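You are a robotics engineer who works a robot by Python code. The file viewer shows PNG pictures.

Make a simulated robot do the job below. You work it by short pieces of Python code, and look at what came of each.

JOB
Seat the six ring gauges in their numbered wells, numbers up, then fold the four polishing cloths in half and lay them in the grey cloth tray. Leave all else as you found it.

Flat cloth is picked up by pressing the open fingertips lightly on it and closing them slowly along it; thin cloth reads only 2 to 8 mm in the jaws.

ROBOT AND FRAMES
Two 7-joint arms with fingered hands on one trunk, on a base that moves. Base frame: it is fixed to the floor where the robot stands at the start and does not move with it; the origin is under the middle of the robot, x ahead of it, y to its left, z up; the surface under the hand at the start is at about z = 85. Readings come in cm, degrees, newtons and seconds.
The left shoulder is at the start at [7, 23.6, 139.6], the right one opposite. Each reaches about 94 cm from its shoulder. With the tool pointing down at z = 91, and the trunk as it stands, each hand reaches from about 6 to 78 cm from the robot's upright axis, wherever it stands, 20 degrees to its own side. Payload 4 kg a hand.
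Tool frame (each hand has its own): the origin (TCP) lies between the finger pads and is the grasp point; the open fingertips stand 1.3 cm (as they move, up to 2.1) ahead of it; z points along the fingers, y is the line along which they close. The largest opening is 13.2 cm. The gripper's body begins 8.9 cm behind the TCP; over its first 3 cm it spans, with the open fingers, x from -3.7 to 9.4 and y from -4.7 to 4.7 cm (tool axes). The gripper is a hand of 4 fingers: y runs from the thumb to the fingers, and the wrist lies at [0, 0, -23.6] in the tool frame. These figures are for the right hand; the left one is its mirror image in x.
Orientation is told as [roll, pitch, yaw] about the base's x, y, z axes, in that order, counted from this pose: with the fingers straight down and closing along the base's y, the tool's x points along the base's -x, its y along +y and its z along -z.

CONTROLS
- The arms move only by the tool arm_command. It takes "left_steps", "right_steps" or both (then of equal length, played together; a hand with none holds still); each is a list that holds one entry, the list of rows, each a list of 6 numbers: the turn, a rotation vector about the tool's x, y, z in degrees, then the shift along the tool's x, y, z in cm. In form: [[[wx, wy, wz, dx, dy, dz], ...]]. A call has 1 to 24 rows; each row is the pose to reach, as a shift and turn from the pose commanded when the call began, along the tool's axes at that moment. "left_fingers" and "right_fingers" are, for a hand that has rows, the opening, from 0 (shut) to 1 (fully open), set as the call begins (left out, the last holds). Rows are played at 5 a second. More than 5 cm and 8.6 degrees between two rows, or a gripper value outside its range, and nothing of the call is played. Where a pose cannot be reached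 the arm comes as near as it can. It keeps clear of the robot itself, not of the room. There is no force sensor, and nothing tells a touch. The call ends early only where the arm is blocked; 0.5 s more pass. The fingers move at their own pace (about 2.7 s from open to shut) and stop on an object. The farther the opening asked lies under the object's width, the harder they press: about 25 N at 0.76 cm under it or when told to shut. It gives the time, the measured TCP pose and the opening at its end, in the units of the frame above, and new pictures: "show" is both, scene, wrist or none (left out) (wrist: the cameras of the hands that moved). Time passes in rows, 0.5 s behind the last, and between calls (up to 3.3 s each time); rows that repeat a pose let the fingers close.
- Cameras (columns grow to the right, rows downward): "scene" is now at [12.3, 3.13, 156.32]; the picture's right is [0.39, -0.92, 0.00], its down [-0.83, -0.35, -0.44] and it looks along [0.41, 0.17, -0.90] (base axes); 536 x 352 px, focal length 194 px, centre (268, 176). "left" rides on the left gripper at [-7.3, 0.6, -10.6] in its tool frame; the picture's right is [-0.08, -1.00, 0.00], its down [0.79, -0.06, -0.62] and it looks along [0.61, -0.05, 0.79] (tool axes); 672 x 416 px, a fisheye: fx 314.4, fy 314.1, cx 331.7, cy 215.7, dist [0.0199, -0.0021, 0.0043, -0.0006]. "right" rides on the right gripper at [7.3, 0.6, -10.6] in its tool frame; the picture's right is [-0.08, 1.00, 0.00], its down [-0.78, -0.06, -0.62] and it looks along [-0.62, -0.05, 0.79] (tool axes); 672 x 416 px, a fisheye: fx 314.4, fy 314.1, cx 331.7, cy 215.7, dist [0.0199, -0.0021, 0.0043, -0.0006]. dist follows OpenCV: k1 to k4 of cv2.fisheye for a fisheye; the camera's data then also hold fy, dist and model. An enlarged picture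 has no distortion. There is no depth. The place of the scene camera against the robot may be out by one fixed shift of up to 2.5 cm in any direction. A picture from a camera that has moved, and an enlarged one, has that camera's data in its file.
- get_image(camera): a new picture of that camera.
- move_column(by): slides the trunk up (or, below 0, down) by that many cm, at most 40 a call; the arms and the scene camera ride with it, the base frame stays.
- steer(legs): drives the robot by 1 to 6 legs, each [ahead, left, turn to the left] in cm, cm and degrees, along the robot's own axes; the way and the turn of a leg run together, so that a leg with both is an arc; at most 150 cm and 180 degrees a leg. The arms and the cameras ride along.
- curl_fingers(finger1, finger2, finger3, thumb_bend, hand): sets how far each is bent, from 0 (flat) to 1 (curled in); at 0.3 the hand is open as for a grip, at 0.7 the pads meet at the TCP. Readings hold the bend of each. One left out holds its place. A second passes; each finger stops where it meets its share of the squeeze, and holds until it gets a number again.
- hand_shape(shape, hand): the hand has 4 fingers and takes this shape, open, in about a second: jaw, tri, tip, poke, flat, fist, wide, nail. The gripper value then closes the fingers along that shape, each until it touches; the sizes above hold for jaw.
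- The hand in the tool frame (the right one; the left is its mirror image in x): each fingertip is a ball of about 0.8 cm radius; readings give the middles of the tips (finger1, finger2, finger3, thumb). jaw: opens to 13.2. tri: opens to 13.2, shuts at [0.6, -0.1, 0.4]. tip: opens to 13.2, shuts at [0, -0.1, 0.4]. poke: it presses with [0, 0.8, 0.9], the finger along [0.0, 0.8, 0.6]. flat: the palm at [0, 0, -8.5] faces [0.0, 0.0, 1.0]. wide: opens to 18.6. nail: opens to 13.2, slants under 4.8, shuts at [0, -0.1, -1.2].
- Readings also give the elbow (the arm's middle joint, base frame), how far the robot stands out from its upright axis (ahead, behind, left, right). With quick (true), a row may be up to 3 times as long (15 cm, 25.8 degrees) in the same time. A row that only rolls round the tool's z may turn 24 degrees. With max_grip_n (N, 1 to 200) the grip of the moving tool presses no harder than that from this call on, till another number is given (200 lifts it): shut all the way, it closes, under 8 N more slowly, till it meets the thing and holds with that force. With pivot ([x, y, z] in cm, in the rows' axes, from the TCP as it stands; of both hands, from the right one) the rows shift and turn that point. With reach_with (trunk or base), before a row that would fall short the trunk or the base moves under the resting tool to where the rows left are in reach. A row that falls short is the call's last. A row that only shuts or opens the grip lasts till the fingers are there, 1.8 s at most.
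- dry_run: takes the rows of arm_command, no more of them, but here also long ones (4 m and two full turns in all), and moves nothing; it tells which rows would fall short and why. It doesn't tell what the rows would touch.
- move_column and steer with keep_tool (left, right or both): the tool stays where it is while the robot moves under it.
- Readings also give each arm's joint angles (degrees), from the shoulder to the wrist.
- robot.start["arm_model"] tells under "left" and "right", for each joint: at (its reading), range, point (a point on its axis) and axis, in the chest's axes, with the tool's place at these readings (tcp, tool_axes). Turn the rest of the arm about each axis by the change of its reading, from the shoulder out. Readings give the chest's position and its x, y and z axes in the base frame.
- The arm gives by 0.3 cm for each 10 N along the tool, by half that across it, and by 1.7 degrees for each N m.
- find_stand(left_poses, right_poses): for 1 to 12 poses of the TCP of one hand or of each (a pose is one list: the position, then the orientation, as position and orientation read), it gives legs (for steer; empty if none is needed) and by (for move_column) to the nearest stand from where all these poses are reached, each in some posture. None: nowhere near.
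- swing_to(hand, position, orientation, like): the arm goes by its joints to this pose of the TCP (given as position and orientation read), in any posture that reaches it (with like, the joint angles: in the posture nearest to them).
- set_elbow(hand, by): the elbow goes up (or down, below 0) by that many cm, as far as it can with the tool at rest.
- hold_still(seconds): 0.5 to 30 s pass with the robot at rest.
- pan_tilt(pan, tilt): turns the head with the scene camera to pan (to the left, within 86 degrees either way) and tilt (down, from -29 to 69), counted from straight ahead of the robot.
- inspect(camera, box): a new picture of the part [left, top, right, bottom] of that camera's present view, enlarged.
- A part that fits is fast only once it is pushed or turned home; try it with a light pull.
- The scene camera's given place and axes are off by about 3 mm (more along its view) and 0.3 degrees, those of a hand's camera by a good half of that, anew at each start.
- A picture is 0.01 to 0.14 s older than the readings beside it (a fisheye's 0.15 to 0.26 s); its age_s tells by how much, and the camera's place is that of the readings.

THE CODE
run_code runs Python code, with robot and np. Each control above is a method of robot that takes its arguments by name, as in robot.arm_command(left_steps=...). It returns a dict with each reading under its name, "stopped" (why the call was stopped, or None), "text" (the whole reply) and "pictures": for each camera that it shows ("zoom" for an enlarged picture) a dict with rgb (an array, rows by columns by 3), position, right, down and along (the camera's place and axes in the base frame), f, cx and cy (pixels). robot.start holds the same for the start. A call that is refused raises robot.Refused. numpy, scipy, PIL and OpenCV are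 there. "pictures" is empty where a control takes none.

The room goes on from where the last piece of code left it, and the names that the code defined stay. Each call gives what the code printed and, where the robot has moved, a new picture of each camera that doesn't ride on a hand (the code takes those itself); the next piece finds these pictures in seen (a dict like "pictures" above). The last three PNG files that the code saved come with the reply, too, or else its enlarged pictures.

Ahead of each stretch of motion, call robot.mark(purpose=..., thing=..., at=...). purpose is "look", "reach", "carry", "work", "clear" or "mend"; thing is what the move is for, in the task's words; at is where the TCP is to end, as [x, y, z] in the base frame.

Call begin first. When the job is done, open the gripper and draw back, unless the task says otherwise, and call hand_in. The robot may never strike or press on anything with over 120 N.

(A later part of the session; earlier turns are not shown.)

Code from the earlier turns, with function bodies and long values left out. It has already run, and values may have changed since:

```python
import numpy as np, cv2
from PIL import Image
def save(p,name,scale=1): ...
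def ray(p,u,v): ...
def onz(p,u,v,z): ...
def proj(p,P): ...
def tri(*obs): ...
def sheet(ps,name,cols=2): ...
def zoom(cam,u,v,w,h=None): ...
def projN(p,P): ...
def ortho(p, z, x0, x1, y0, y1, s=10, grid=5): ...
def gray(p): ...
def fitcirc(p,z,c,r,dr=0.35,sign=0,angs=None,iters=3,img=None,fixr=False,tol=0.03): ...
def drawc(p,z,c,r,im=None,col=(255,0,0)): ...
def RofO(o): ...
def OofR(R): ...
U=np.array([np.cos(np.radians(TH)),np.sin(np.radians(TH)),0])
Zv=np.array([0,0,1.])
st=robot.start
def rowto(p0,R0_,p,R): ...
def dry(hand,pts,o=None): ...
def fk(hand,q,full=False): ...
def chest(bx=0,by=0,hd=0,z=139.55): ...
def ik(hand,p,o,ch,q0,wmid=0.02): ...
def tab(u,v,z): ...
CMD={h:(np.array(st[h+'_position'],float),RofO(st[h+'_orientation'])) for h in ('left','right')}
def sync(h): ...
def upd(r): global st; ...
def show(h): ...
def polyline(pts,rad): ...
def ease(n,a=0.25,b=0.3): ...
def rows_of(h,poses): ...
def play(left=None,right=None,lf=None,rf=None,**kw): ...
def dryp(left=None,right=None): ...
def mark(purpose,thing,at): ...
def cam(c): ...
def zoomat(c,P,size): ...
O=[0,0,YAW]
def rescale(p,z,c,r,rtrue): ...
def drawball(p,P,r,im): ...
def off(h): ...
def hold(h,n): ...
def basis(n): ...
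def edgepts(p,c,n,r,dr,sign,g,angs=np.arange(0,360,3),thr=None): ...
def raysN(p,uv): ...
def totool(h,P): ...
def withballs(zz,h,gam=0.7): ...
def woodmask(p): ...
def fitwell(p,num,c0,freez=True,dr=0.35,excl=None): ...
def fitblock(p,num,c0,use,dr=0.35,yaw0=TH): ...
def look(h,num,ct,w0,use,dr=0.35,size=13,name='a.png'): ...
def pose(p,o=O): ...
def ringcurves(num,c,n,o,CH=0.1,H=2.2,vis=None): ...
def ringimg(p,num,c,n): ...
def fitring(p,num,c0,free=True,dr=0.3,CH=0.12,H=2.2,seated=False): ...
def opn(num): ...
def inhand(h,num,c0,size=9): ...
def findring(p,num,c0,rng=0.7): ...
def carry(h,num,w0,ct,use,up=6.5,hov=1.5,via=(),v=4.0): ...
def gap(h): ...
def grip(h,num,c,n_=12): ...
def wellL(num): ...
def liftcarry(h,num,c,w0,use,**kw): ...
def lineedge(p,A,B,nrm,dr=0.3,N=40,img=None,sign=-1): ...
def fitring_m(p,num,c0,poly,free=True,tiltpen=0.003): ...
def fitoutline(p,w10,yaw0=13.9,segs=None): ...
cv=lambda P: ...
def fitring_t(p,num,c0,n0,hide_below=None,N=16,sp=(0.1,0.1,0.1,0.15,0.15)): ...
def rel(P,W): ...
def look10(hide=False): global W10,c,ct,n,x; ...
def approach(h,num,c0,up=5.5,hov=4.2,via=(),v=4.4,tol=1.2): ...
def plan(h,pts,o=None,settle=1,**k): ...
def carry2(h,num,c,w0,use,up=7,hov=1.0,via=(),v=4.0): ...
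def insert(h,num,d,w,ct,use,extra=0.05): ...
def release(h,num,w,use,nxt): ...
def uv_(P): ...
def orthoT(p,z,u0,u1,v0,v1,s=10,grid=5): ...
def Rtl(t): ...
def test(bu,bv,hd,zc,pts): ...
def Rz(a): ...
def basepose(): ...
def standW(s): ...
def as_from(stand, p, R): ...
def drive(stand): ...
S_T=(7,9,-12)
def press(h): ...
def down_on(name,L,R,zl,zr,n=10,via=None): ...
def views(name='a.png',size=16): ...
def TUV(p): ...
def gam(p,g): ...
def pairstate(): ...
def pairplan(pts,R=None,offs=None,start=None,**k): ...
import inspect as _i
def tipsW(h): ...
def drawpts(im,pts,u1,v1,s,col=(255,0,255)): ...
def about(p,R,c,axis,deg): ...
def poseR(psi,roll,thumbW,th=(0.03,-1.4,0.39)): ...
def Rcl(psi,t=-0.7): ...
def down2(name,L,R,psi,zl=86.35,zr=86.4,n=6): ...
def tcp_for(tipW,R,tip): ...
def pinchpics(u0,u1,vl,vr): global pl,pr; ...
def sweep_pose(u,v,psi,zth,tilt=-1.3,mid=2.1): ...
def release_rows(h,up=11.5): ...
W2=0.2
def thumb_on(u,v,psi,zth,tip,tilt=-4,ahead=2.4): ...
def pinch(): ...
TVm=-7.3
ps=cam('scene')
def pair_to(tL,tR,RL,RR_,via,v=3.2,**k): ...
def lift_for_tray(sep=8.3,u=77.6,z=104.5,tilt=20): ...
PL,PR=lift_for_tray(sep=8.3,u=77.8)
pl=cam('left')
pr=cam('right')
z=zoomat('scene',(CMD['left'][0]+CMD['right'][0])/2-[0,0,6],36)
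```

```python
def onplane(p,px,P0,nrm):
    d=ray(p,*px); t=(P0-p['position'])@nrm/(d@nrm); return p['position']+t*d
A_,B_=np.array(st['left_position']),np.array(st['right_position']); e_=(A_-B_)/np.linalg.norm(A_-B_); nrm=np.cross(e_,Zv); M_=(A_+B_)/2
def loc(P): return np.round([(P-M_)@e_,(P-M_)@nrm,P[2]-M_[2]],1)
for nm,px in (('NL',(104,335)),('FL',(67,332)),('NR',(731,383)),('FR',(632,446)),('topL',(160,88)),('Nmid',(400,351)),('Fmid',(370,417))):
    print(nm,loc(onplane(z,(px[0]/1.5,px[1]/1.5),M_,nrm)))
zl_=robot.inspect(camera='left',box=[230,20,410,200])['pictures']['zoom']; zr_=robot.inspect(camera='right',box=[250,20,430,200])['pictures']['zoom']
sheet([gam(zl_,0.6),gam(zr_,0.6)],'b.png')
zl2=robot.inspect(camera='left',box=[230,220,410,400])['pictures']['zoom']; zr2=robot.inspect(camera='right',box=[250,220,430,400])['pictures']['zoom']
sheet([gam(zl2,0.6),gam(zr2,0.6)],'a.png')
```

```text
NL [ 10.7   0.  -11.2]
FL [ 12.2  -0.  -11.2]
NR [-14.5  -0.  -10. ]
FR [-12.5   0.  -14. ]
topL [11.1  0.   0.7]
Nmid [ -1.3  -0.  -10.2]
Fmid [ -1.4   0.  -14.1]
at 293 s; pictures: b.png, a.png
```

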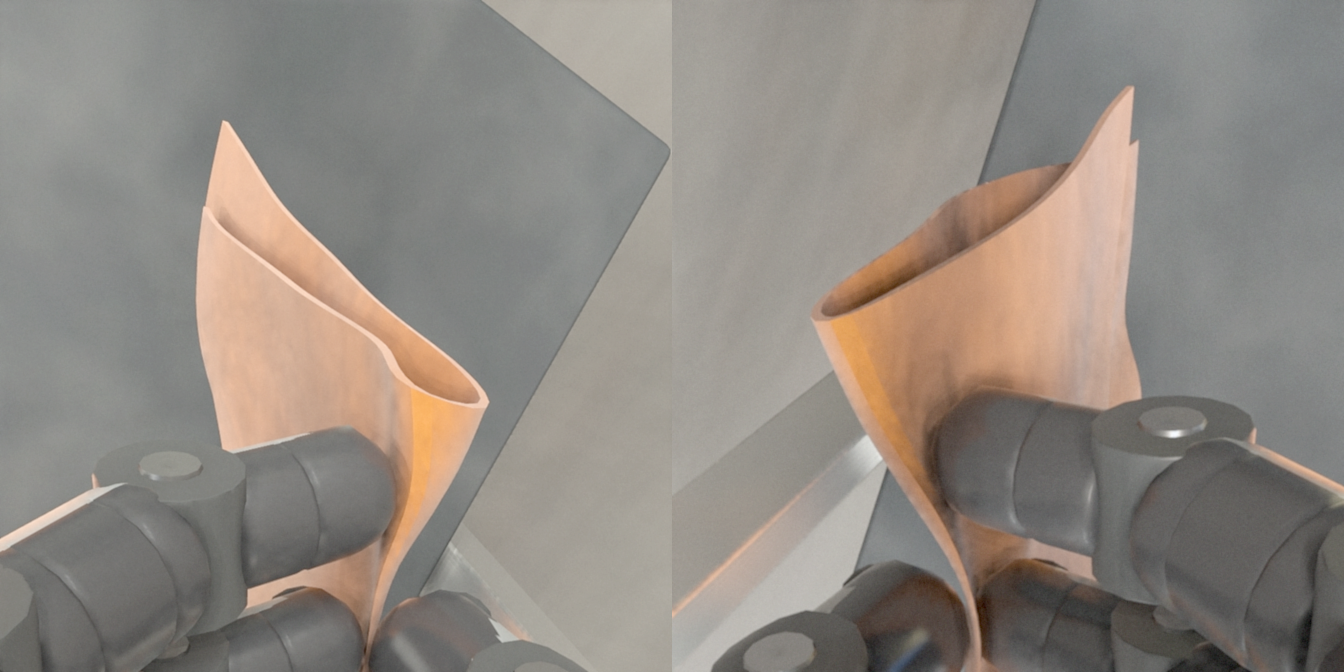

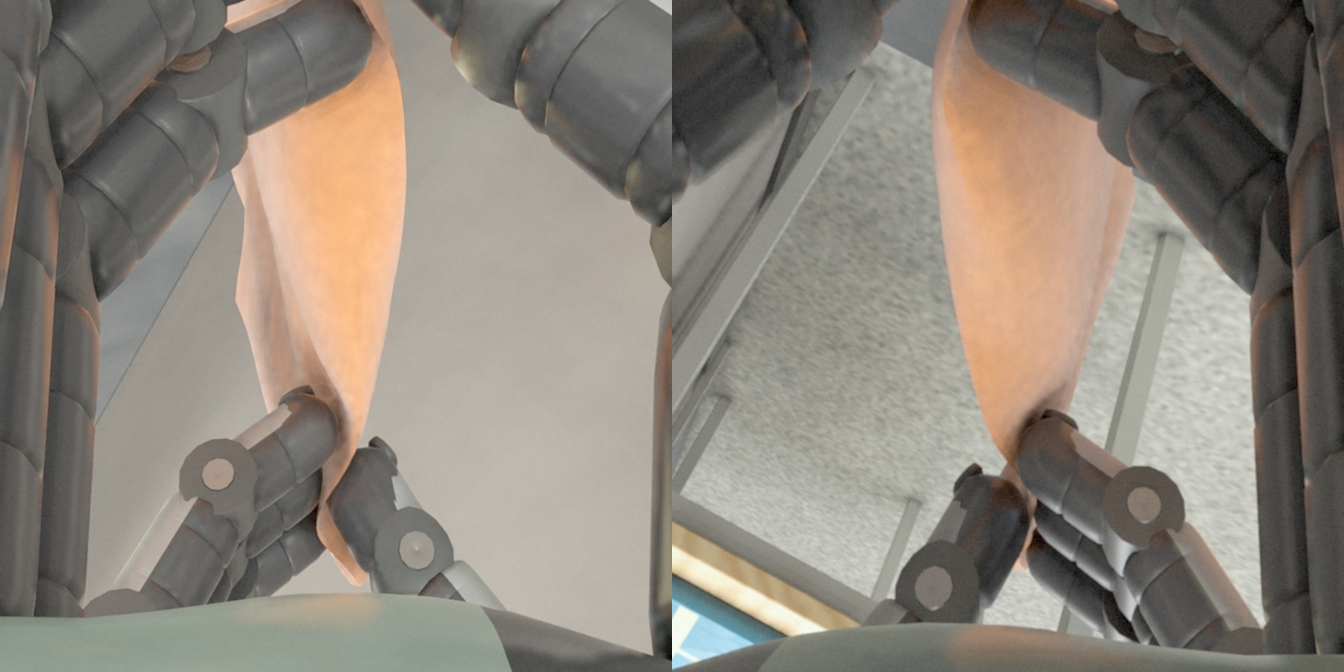

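```python
for S in ((6.4,9.2,-12.4),(8,9.5,-10),(9,10,-9)):
    print(S,round(np.hypot(26.5-S[0],S[1]+21.5),1)); test(*S,131.5,[(77,-6.3,88.9,20),(77,-6.3,88.9,12),(77,-6.3,88.9,6),(66,-6.3,106,12)])
```

```text
(6.4, 9.2, -12.4) 36.7
    (77, -6.3, 88.9, 20)  l [82, 9, -102, 58, -65, -17, -29] e0.0 r [78, 10, -93, 48, -60, -13, -68] e0.0
    (77, -6.3, 88.9, 12)  l [84, 4, -108, 46, -66, -1, -33] e0.0 r [84, -3, -118, 29, -59, 15, -62] e0.0
    (77, -6.3, 88.9, 6)  l [86, -4, -122, 33, -65, 19, -34] e0.0 r [84, -12, -147, 20, -49, 44, -48] e0.4
    (66, -6.3, 106, 12)  l [117, 11, -121, 92, -64, 14, 2] e0.0 r [113, 20, -118, 88, -64, 13, -34] e0.0
(8, 9.5, -10) 36.1
    (77, -6.3, 88.9, 20)  l [82, 6, -103, 59, -65, -17, -28] e0.0 r [80, 18, -96, 60, -60, -14, -61] e0.0
    (77, -6.3, 88.9, 12)  l [85, 1, -108, 47, -67, -2, -31] e0.0 r [84, 9, -105, 45, -63, 1, -62] e0.0
    (77, -6.3, 88.9, 6)  l [86, -6, -120, 35, -65, 17, -33] e0.0 r [86, -2, -126, 30, -61, 25, -58] e0.0
    (66, -6.3, 106, 12)  l [117, 8, -120, 92, -64, 14, 3] e0.0 r [115, 26, -119, 95, -64, 11, -32] e0.0
(9, 10, -9) 36.0
    (77, -6.3, 88.9, 20)  l [83, 4, -103, 59, -65, -17, -26] e0.0 r [80, 22, -97, 65, -59, -15, -58] e0.0
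    (77, -6.3, 88.9, 12)  l [85, -1, -109, 48, -67, -2, -30] e0.0 r [84, 14, -106, 52, -63, 0, -58] e0.0
    (77, -6.3, 88.9, 6)  l [86, -7, -119, 36, -66, 15, -32] e0.0 r [86, 5, -115, 38, -65, 14, -61] e0.0
    (66, -6.3, 106, 12)  l [117, 6, -119, 92, -64, 14, 4] e0.0 r [116, 29, -119, 98, -65, 10, -31] e0.0
at 293 s; pictures: none, as the robot has not moved
```

```python
S_T2=(7.5,10.3,-9.5); TVm=-5.6
tL,RL=as_from(S_T2,tab(65.7,TVm+8.3,106),Rtl(12)); tR,RR_=as_from(S_T2,tab(66.3,TVm-8.3,106),Rtl(12))
PL,PR=pair_to(tL,tR,RL,RR_,[],v=3.0,a=0.35,b=0.35); print(len(PL)); dryp(PL,PR)
mark('carry','orange polishing cloth',tab(76.8,TVm+8.3,89))
r=play(left=PL[:-1],right=PR[:-1]); r=drive(S_T2); show('left'); show('right'); print(gap('left'),gap('right'),uv_(CMD['left'][0]),uv_(CMD['right'][0]))
pl=cam('left'); pr=cam('right'); sheet([pl,pr],'lr.png')
z=zoomat('scene',tab(67,-6.5,94),40); save(z,'z.png',1.5)
sheet([orthoT(pl,86.5,56,86,-10,14,s=22,grid=2),orthoT(pr,86.5,56,86,-27,-3,s=22,grid=2)],'a.png',2)
```

```text
8
8 rows: every row is in reach
left fingertips at the last pose, as now bent (base frame): [[36.6, 91.6, 105.4], [37.8, 89.6, 105.3], [39.4, 87.9, 105.5], [39.2, 90.6, 105.9]]
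right fingertips at the last pose, as now bent (base frame): [[49.6, 75.0, 105.5], [48.0, 76.7, 105.3], [46.8, 78.6, 105.5], [49.4, 77.7, 105.9]]
leg [  4.1 -53.6 -22.6] stopped None at [7.5 9.8] -10.2 wanted (7.5, 10.3, -9.5)
left pos [63.17, 16.99, 106.02] ori [-12.1, -0.1, 102.8] w 1.27 q [113.9, 8.5, -114.4, 91.3, -69.1, 10.9, 1.4]
   tips [[-2.32, 0.68, 0.48], [0.05, 0.81, 0.45], [2.34, 0.58, 0.37], [-0.01, -0.94, 0.3]] bend [0.71, 0.7, 0.71, 0.69] | cmd [ 63.17  16.99 106.02] [-1.210e+01 -1.000e-01  1.028e+02]
right pos [67.39, 1.03, 106.0] ori [-11.9, 0.1, 102.9] w 1.24 q [114.1, 26.3, -117.3, 94.5, -65.7, 9.8, -31.7]
   tips [[2.26, 0.56, 0.43], [0.08, 0.92, 0.5], [-2.31, 0.72, 0.43], [-0.05, -0.87, 0.31]] bend [0.71, 0.7, 0.71, 0.7] | cmd [ 67.39   1.03 106.  ] [-1.190e+01  1.000e-01  1.029e+02]
1.75 1.79 [ 65.4   1.8 106. ] [ 65.8 -14.7 106. ]
at 300 s; pictures: scene, lr.png, z.png, a.png
```

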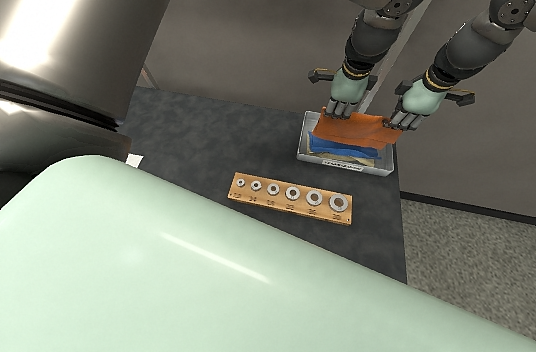

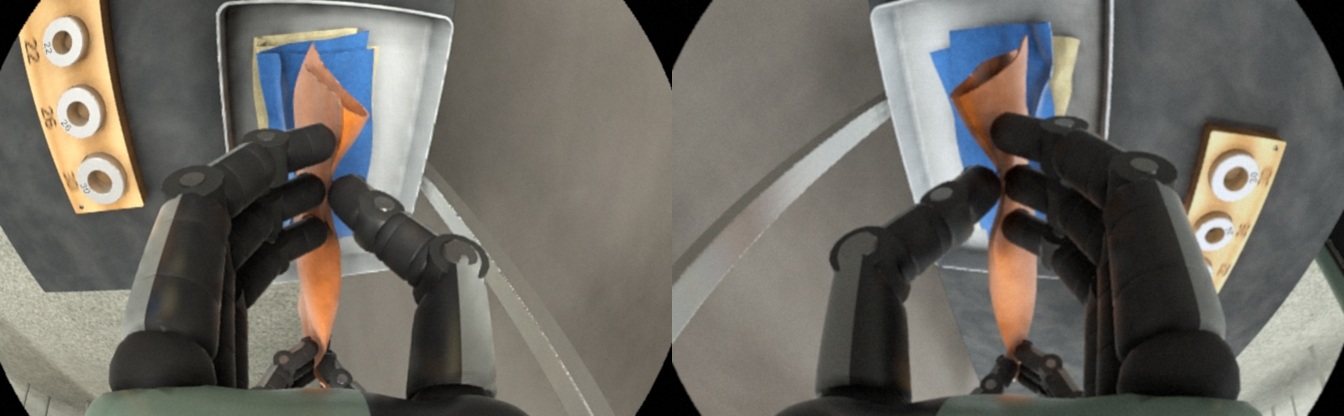

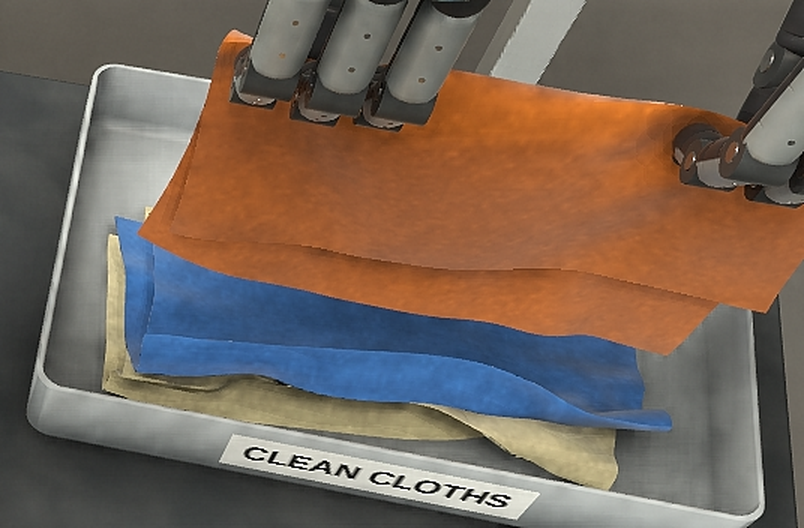

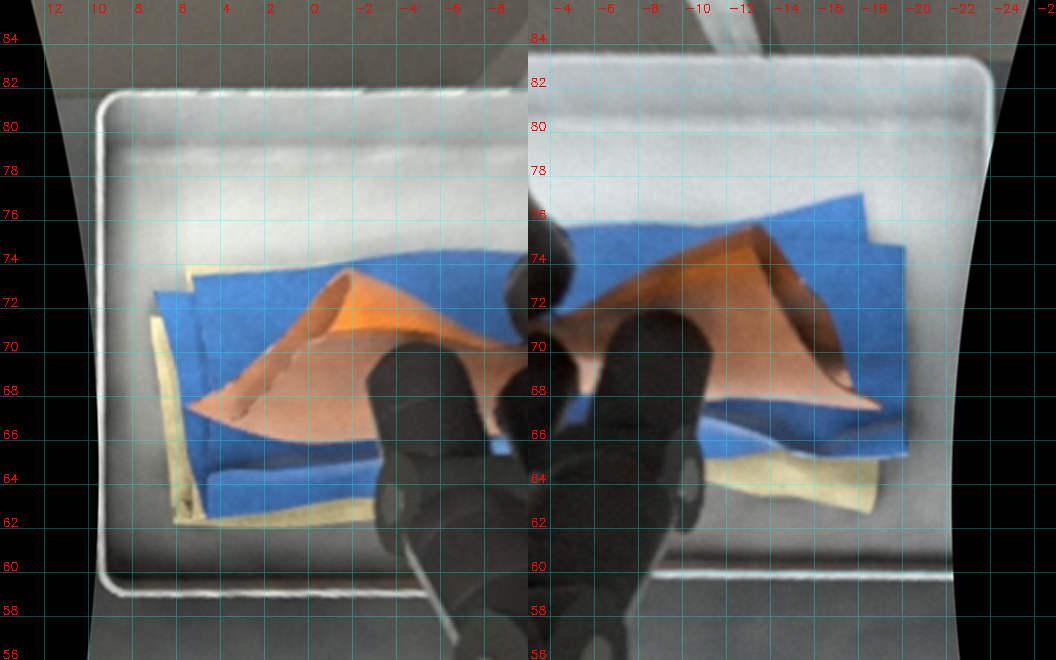

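```python
TVm=-6.5
tL=tab(76.7,TVm+8.35,89.0); tR=tab(77.0,TVm-8.35,89.0)
PL,PR=pair_to(tL,tR,Rtl(12),Rtl(12),[tab(66.85,TVm,101.5),tab(68.0,TVm,96.8)],v=1.7,rad=2,a=0.2,b=0.25,rot=(0,0.3)); print(len(PL)); dryp(PL,PR)
mark('carry','orange polishing cloth',tL)
r=play(left=PL,right=PR); show('left'); show('right'); print(gap('left'),gap('right'),off('left'),off('right'))
pl=cam('left'); pr=cam('right'); sheet([pl,pr],'lr.png')
z=zoomat('scene',tab(70,-6.5,88),36); save(z,'z.png',1.5)
sheet([orthoT(pl,86.8,58,82,-8,12,s=26,grid=2),orthoT(pr,86.8,58,82,-25,-5,s=26,grid=2)],'a.png',2)
```

```text
17
17 rows: every row is in reach
left fingertips at the last pose, as now bent (base frame): [[73.1, 21.9, 88.4], [73.4, 19.6, 88.3], [74.3, 17.4, 88.5], [75.1, 20.0, 88.9]]
right fingertips at the last pose, as now bent (base frame): [[78.5, 1.3, 88.5], [77.7, 3.4, 88.4], [77.3, 5.7, 88.5], [79.3, 3.8, 88.9]]
left pos [74.15, 19.73, 88.94] ori [-11.9, 0.0, 103.4] w 1.27 q [92.2, -2.9, -127.5, 52.1, -55.9, 12.3, -17.9]
   tips [[-2.32, 0.68, 0.48], [0.05, 0.81, 0.45], [2.34, 0.58, 0.37], [-0.01, -0.94, 0.3]] bend [0.71, 0.7, 0.71, 0.69] | cmd [74.15 19.7  89.  ] [-12.    0.  103.5]
right pos [78.42, 3.65, 89.0] ori [-12.1, 0.1, 103.5] w 1.24 q [91.0, 7.1, -125.3, 50.5, -52.2, 14.3, -48.5]
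   tips [[2.26, 0.56, 0.43], [0.08, 0.92, 0.5], [-2.31, 0.72, 0.43], [-0.05, -0.87, 0.31]] bend [0.71, 0.7, 0.71, 0.7] | cmd [78.34  3.54 89.  ] [-12.    0.  103.5]
1.75 1.79 [-0.00110103 -0.02585624  0.06      ] [-0.08085248 -0.1144003   0.        ]
at 304 s; pictures: scene, lr.png, z.png, a.png
```

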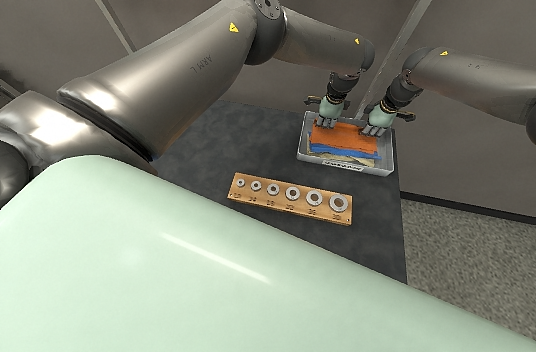

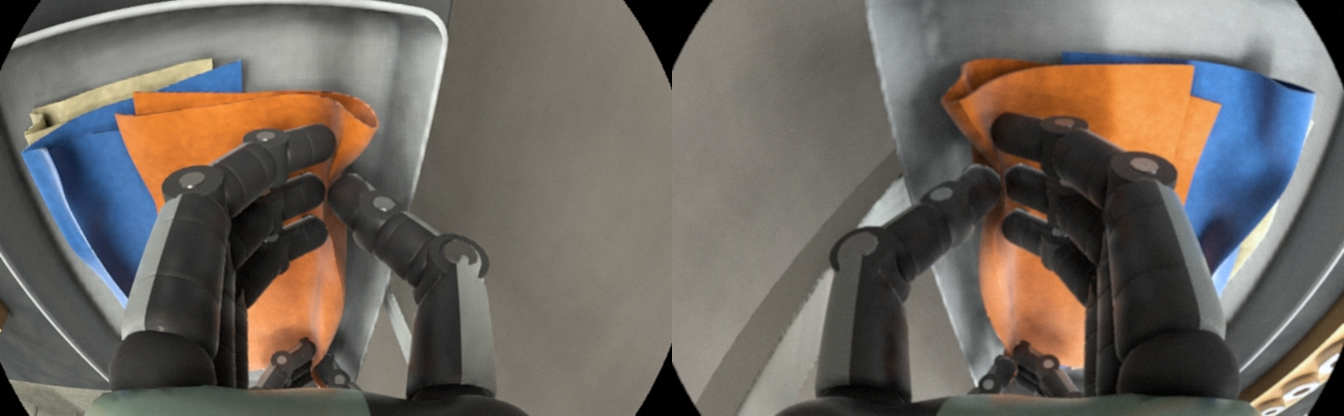

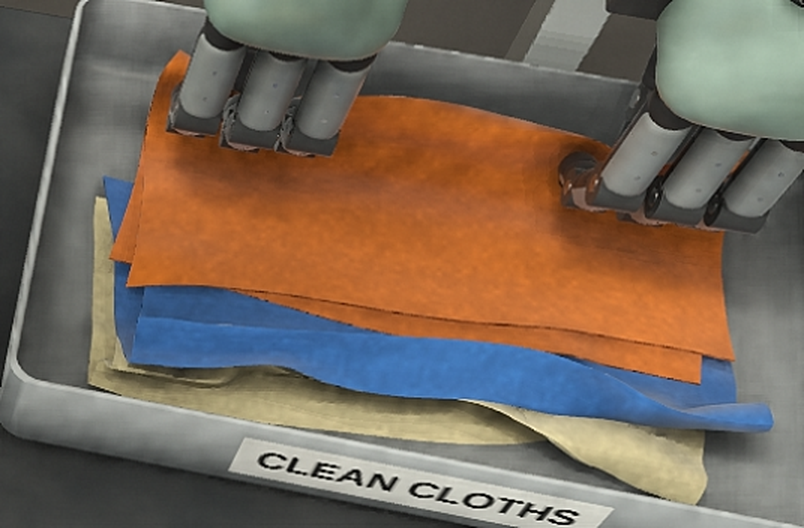

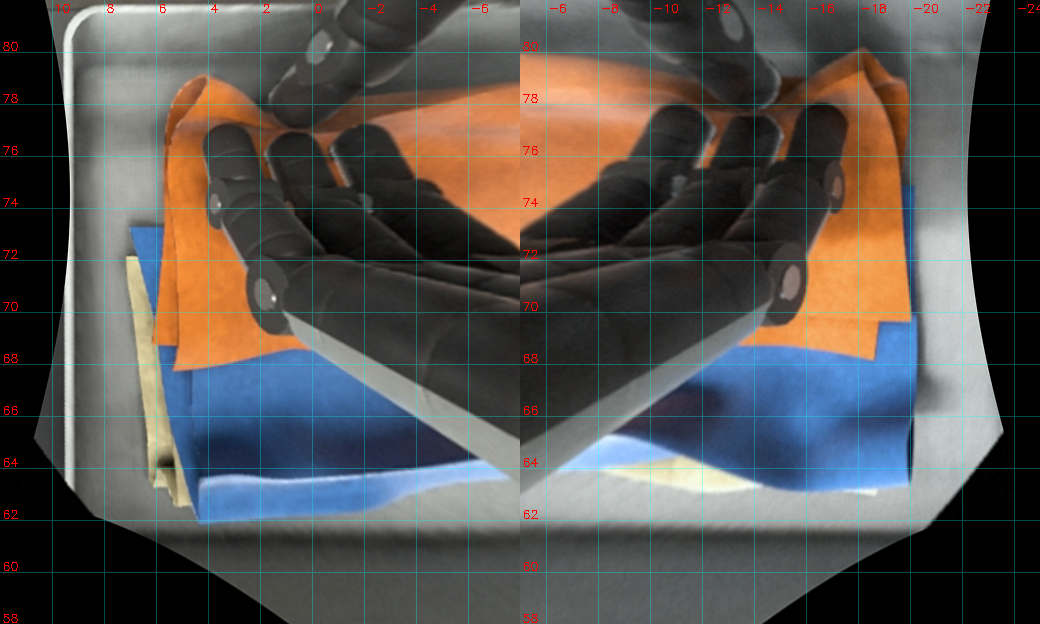

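```python
mark('clear','orange polishing cloth',tab(72,1.8,100))
def release_far(h,up=11):
    p_,R_=CMD[h]
    P=[(p_+[0,0,0.1]-0.1*U,R_),(p_+[0,0,0.3]-0.25*U,R_),(p_+[0,0,0.8]-0.35*U,R_)]
    return P+plan(h,[p_+[0,0,5]-0.5*U,p_+[0,0,up]-5*U],O,start=P[-1],n=6,a=0.45,rad=3,rot=(0.3,1))
r=play(left=release_far('left'),right=release_far('right'),lf=0.14,rf=0.14); show('left'); show('right')
pl=cam('left'); pr=cam('right'); sheet([pl,pr],'lr.png')
z=zoomat('scene',tab(70,-6.5,87),34); save(z,'z.png',1.5)
sheet([orthoT(pl,86.8,58,82,-12,12,s=26,grid=2),orthoT(pr,86.8,58,82,-25,-1,s=26,grid=2)],'a.png',2)
```

```text
left pos [69.33, 18.65, 100.02] ori [0.0, 0.3, 103.6] w 1.76 q [103.2, -0.1, -120.9, 58.2, -69.5, 27.1, -20.0]
   tips [[-2.33, 1.7, 0.66], [0.03, 1.83, 0.46], [2.3, 1.74, 0.58], [-0.06, -1.86, 0.39]] bend [0.64, 0.64, 0.65, 0.64] | cmd [ 69.29  18.54 100.  ] [  0.    0.  103.5]
right pos [73.59, 2.47, 99.98] ori [0.0, 0.1, 103.6] w 1.81 q [103.8, 6.8, -126.6, 55.4, -67.8, 30.4, -49.9]
   tips [[2.29, 1.74, 0.45], [-0.02, 1.81, 0.6], [-2.28, 1.76, 0.62], [-0.08, -1.95, 0.42]] bend [0.64, 0.64, 0.64, 0.64] | cmd [ 73.48   2.37 100.  ] [  0.    0.  103.5]
at 307 s; pictures: scene, lr.png, z.png, a.png
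```

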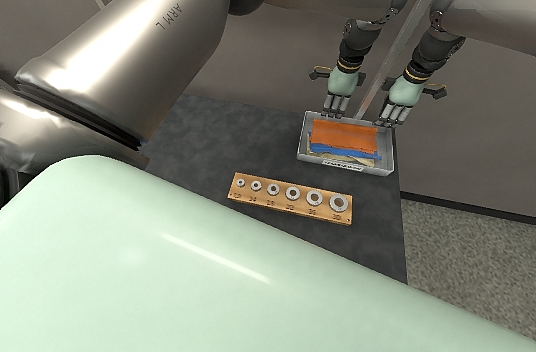

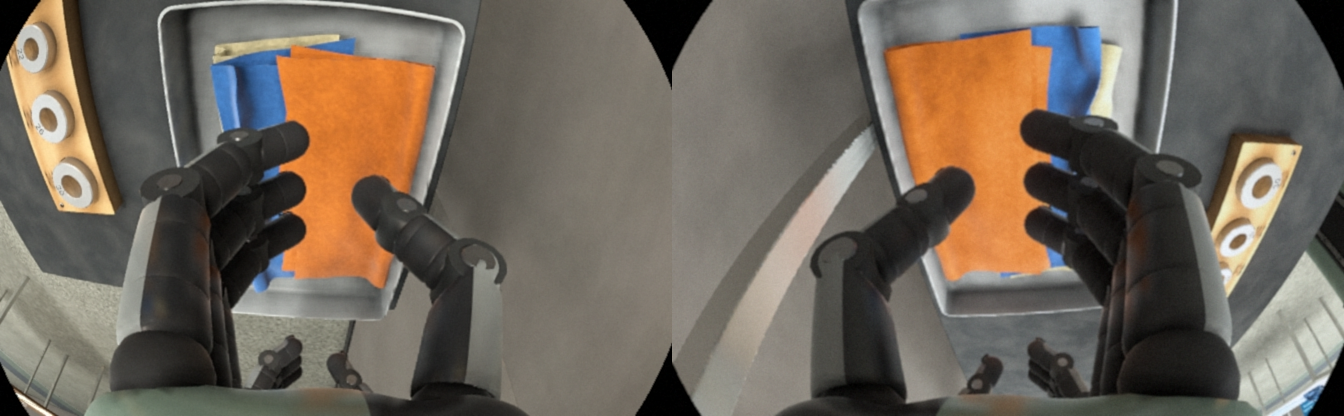

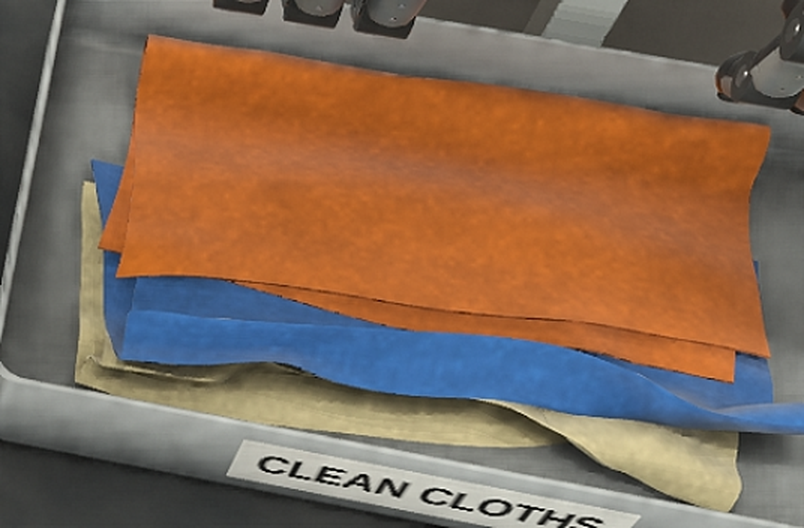

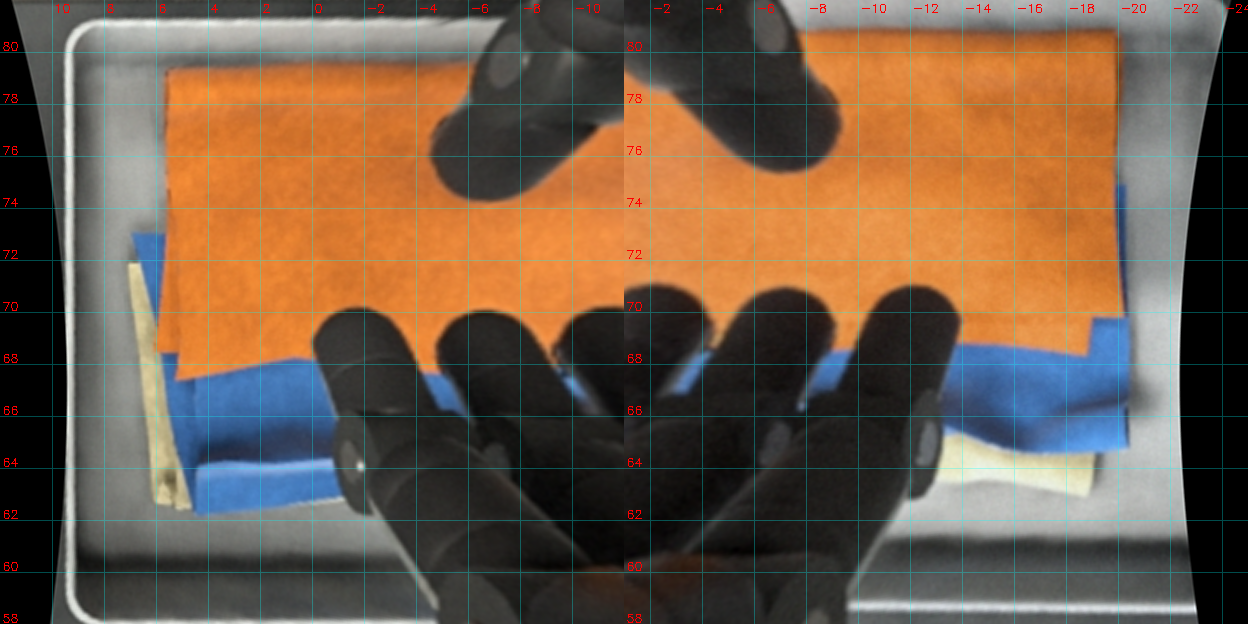

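```python
S_W=(-3,64,15); S_Wc=(-2.8,62.8,15)
test(*S_W,131.5,[(36,78.4,86.4,-4),(34,78.4,86.4,-4),(36,78.4,96,0),(34,78.4,101,0)])
Ro=Rcl(-1,0)
pL_,RL_=as_from(S_W,tab(36.3,86.7,96),Ro); pR_,RR_=as_from(S_W,tab(36.5,70.1,96),Ro)
print(uv_(pL_),uv_(pR_))
PL=plan('left',[pL_],OofR(RL_)); PR=plan('right',[pR_],OofR(RR_)); n_=max(len(PL),len(PR))-1
PL=plan('left',[pL_],OofR(RL_),n=n_,settle=0); PR=plan('right',[pR_],OofR(RR_),n=n_,settle=0)
dryp(PL,PR)
```

```text
(36, 78.4, 86.4, -4)  l [92, 25, -120, 107, -63, -2, -25] e0.0 r [91, 15, -118, 110, -62, -4, 17] e0.0
    (34, 78.4, 86.4, -4)  l [92, 26, -120, 111, -64, -4, -23] e0.0 r [91, 14, -118, 112, -62, -6, 21] e0.0
    (36, 78.4, 96, 0)  l [107, 27, -120, 119, -64, 3, -17] e0.0 r [108, 14, -118, 121, -61, 4, 28] e0.0
    (34, 78.4, 101, 0)  l [116, 29, -120, 126, -64, 9, -12] e0.0 r [116, 14, -115, 126, -61, 10, 34] e0.0
[52.7 13.7 96. ] [45.8 -1.4 96. ]
9 rows: every row is in reach
left fingertips at the last pose, as now bent (base frame): [[46.9, 28.3, 95.4], [46.3, 26.0, 95.5], [45.9, 23.8, 95.4], [49.9, 25.2, 95.6]]
right fingertips at the last pose, as now bent (base frame): [[42.8, 7.5, 95.5], [43.2, 9.8, 95.4], [43.8, 12.0, 95.4], [46.8, 9.0, 95.6]]
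at 307 s; pictures: scene
```

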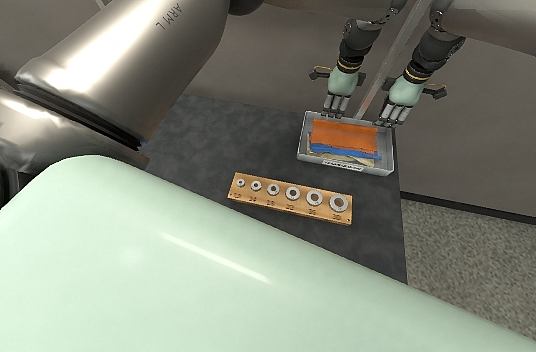

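```python
mark('reach','white polishing cloth',tab(36.3,86.7,86.4))
r=play(left=PL,right=PR,lf=W2,rf=W2); r=drive(S_Wc); show('left'); show('right')
print(uv_(CMD['left'][0]),uv_(CMD['right'][0]))
pl=cam('left'); pr=cam('right')
a=orthoT(pl,85.2,19,52,62,95,s=22,grid=2); Image.fromarray(a).save('a.png')
b=orthoT(pr,85.2,19,52,62,95,s=22,grid=2); Image.fromarray(b).save('b.png')
sheet([pl,pr],'lr.png')
```

```text
leg [-8.1 53.8 25.2] stopped None at [-2.4 63.3] 14.9 wanted (-2.8, 62.8, 15)
left pos [15.55, 91.99, 95.97] ori [0.0, 0.1, 102.5] w 2.51 q [105.9, 27.2, -118.0, 118.4, -65.3, 2.8, -17.4]
   tips [[-2.29, 2.1, 0.62], [-0.04, 2.12, 0.51], [2.29, 2.09, 0.6], [-0.04, -2.25, 0.32]] bend [0.62, 0.62, 0.62, 0.62] | cmd [15.55 91.99 95.97] [0.000e+00 1.000e-01 1.025e+02]
right pos [19.54, 75.95, 96.01] ori [-0.1, 0.1, 102.2] w 2.46 q [101.9, 16.8, -111.3, 119.7, -69.1, 1.0, 27.2]
   tips [[2.21, 2.13, 0.52], [-0.03, 2.07, 0.57], [-2.3, 2.17, 0.56], [-0.01, -2.33, 0.48]] bend [0.62, 0.62, 0.62, 0.63] | cmd [19.54 75.95 96.01] [-1.000e-01  1.000e-01  1.022e+02]
[36.6 85.8 96. ] [36.7 69.3 96. ]
at 313 s; pictures: scene, a.png, b.png, lr.png
```

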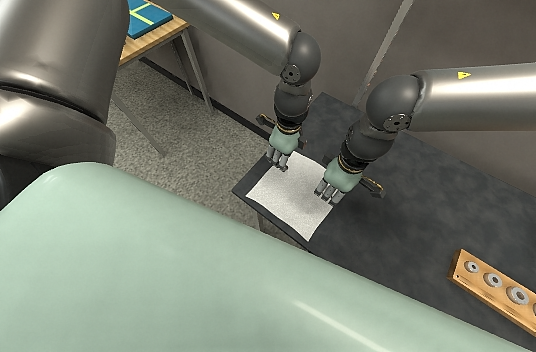

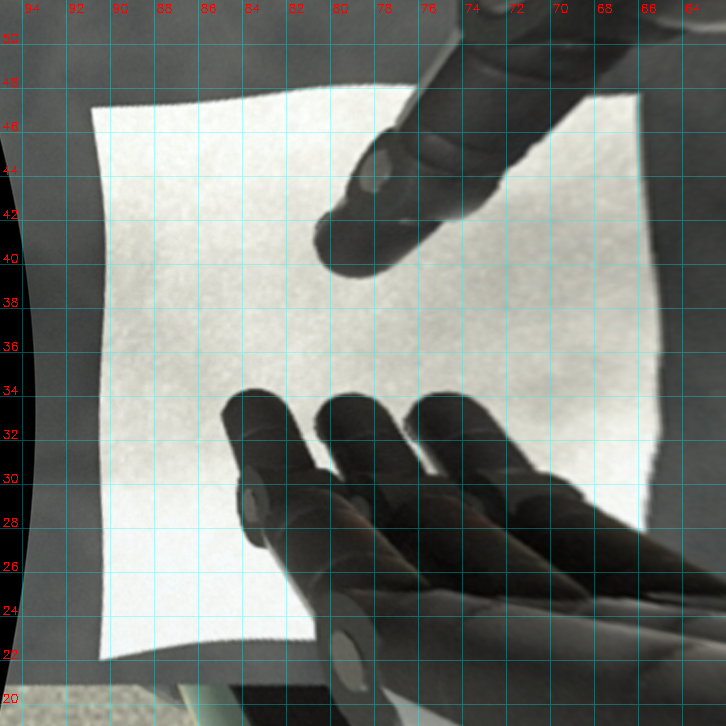

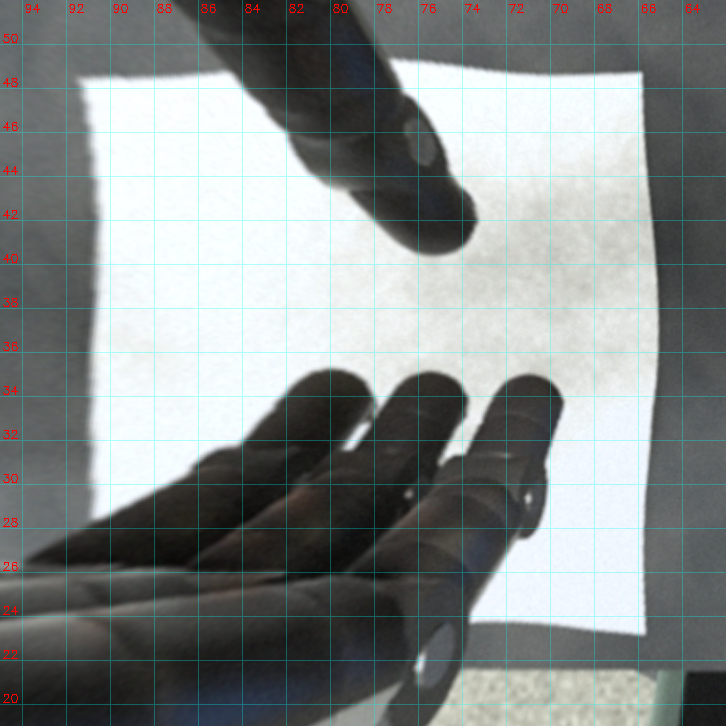

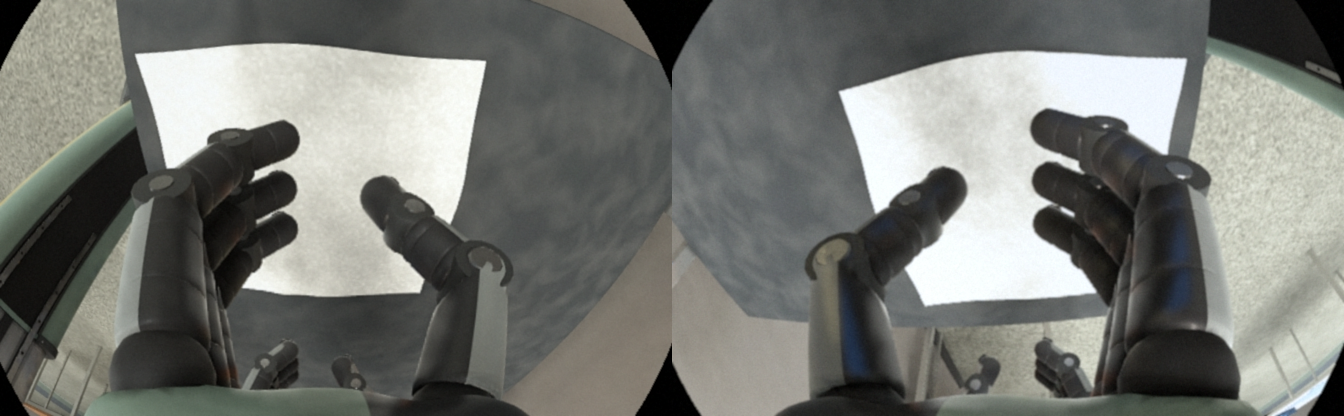

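```python
mL,mR=(34.75,86.7),(35.95,70.1); psi=0.6
tl,Rl,dd=thumb_on(*mL,psi,85.93,(0,-2.28,0.35),ahead=2.95); tr,Rr,dd=thumb_on(*mR,psi,85.96,(0,-2.3,0.42),ahead=2.95)
mark('reach','white polishing cloth',tl)
PL=plan('left',[tl+[0,0,4],tl],OofR(Rl),n=6,rad=3,b=0.6,rot=(0,0.6)); PR=plan('right',[tr+[0,0,4],tr],OofR(Rr),n=6,rad=3,b=0.6,rot=(0,0.6))
r=play(left=PL,right=PR); show('left'); show('right'); print('press',round(press('left'),2),round(press('right'),2))
print([np.round(uv_(t),1) for t in tipsW('left')],[np.round(uv_(t),1) for t in tipsW('right')])
print([round(t[2],2) for t in tipsW('left')],[round(t[2],2) for t in tipsW('right')])
pl=cam('left'); pr=cam('right'); sheet([pl,pr],'lr.png'); pl0,pr0=pl,pr
sheet([orthoT(pl,85.2,19,51,78,94,s=20,grid=2),orthoT(pr,85.2,19,51,62,78,s=20,grid=2)],'a.png',2)
```

```text
left pos [14.33, 92.52, 86.65] ori [3.5, -0.1, 104.2] w 2.57 q [94.7, 25.0, -122.9, 109.7, -60.8, -2.9, -22.1]
   tips [[-2.29, 2.1, 0.62], [-0.04, 2.12, 0.51], [2.29, 2.09, 0.6], [-0.04, -2.2, 0.34]] bend [0.62, 0.62, 0.62, 0.62] | cmd [14.23 92.59 86.44] [  4.    0.  104.1]
right pos [19.37, 76.72, 86.71] ori [3.6, -0.2, 104.2] w 2.48 q [90.8, 14.3, -117.1, 108.5, -62.8, -4.3, 16.3]
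   tips [[2.21, 2.13, 0.52], [-0.03, 2.07, 0.57], [-2.3, 2.17, 0.56], [0.01, -2.23, 0.36]] bend [0.62, 0.62, 0.62, 0.62] | cmd [19.26 76.72 86.54] [  4.    0.  104.1]
press 0.21 0.17
[array([33.4, 88.9, 86.2]), array([33.4, 86.6, 86.3]), array([33.4, 84.3, 86.2]), array([37.7, 86.7, 86.2])] [array([34.6, 67.8, 86.3]), array([34.6, 70.1, 86.3]), array([34.5, 72.4, 86.3]), array([38.9, 70.1, 86.2])]
[np.float64(86.16), np.float64(86.27), np.float64(86.17), np.float64(86.18)] [np.float64(86.32), np.float64(86.27), np.float64(86.3), np.float64(86.21)]
at 315 s; pictures: scene, lr.png, a.png
```

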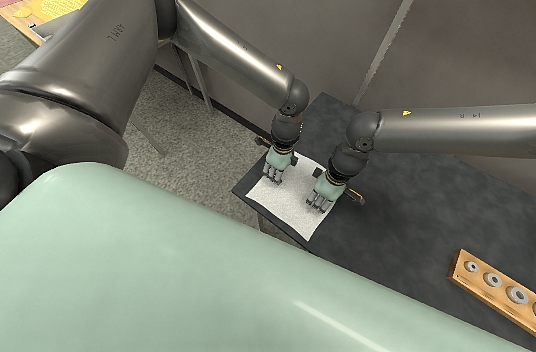

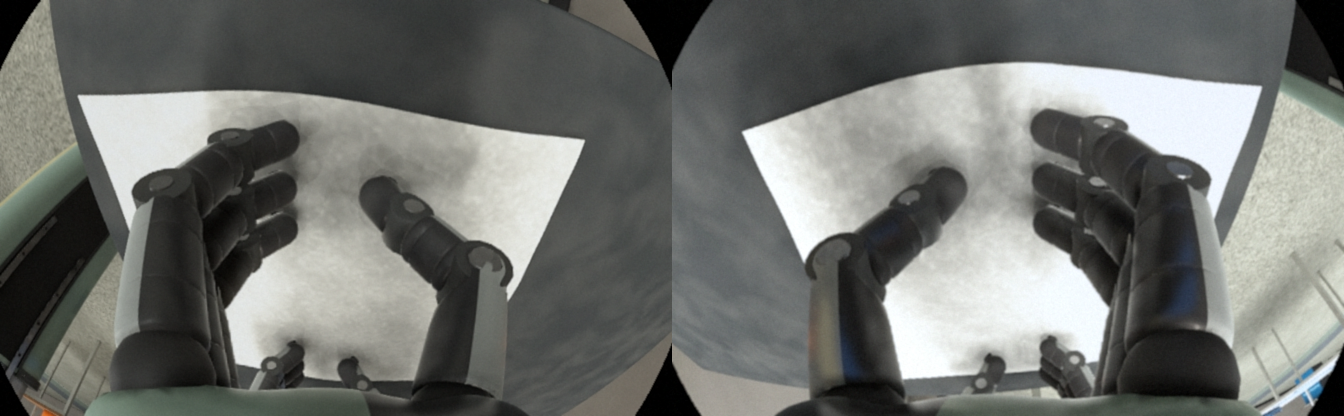

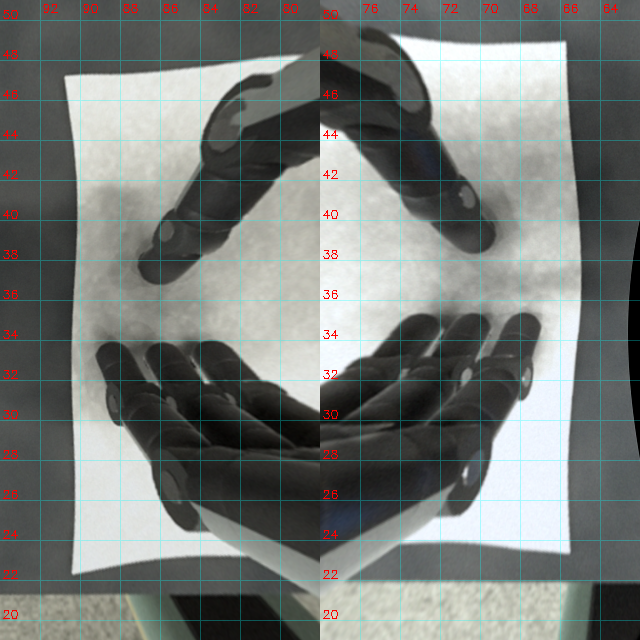

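```python
tl2,Rl2,_=thumb_on(*mL,psi,86.02,(0,-2.28,0.35),tilt=-5.5,ahead=0.1); tr2,Rr2,_=thumb_on(*mR,psi,85.99,(0,-2.3,0.42),tilt=-4.5,ahead=0.1)
mark('work','white polishing cloth',tl2)
r=play(left=plan('left',[tl2],OofR(Rl2),n=5,rot=(0,0.3)),right=plan('right',[tr2],OofR(Rr2),n=5,rot=(0,0.3))); show('left'); show('right'); print('press',round(press('left'),2),round(press('right'),2))
def pinchpics(u0,u1,vl,vr,g=1.3):
    global pl,pr
    pl=cam('left'); pr=cam('right')
    zl_=robot.inspect(camera='left',box=[230,60,450,280])['pictures']['zoom']; zr_=robot.inspect(camera='right',box=[220,50,440,270])['pictures']['zoom']
    sheet([gam(zl_,g),gam(zr_,g)],'b.png')
    sheet([orthoT(pl0,85.2,u0,u1,vl-8,vl+8,s=20,grid=2),orthoT(pl,85.2,u0,u1,vl-8,vl+8,s=20,grid=2),orthoT(pr0,85.2,u0,u1,vr-8,vr+8,s=20,grid=2),orthoT(pr,85.2,u0,u1,vr-8,vr+8,s=20,grid=2)],'a.png',4)
    z1=zoomat('right',np.array(st['left_position'])-[0,0,0.4],9); z2=zoomat('left',np.array(st['right_position'])-[0,0,0.4],9); sheet([gam(z1,g),gam(z2,g)],'lr.png')
pinchpics(19,51,86,70)
```

```text
left pos [11.75, 91.86, 86.7] ori [5.0, -0.2, 104.3] w 2.35 q [95.4, 25.9, -124.0, 114.0, -60.7, -3.4, -19.4]
   tips [[-2.29, 2.1, 0.62], [-0.04, 2.12, 0.51], [2.29, 2.09, 0.6], [0.01, -2.05, 0.28]] bend [0.62, 0.62, 0.62, 0.63] | cmd [11.48 91.9  86.59] [  5.5   0.  104.1]
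right pos [16.7, 76.07, 86.72] ori [3.9, -0.4, 104.2] w 2.43 q [90.7, 13.1, -117.4, 112.5, -62.5, -6.2, 20.9]
   tips [[2.21, 2.13, 0.52], [-0.03, 2.07, 0.57], [-2.3, 2.17, 0.56], [0.01, -2.23, 0.36]] bend [0.62, 0.62, 0.62, 0.63] | cmd [16.5  76.03 86.59] [  4.5   0.  104.1]
press 0.11 0.13
at 317 s; pictures: scene, b.png, a.png, lr.png
```

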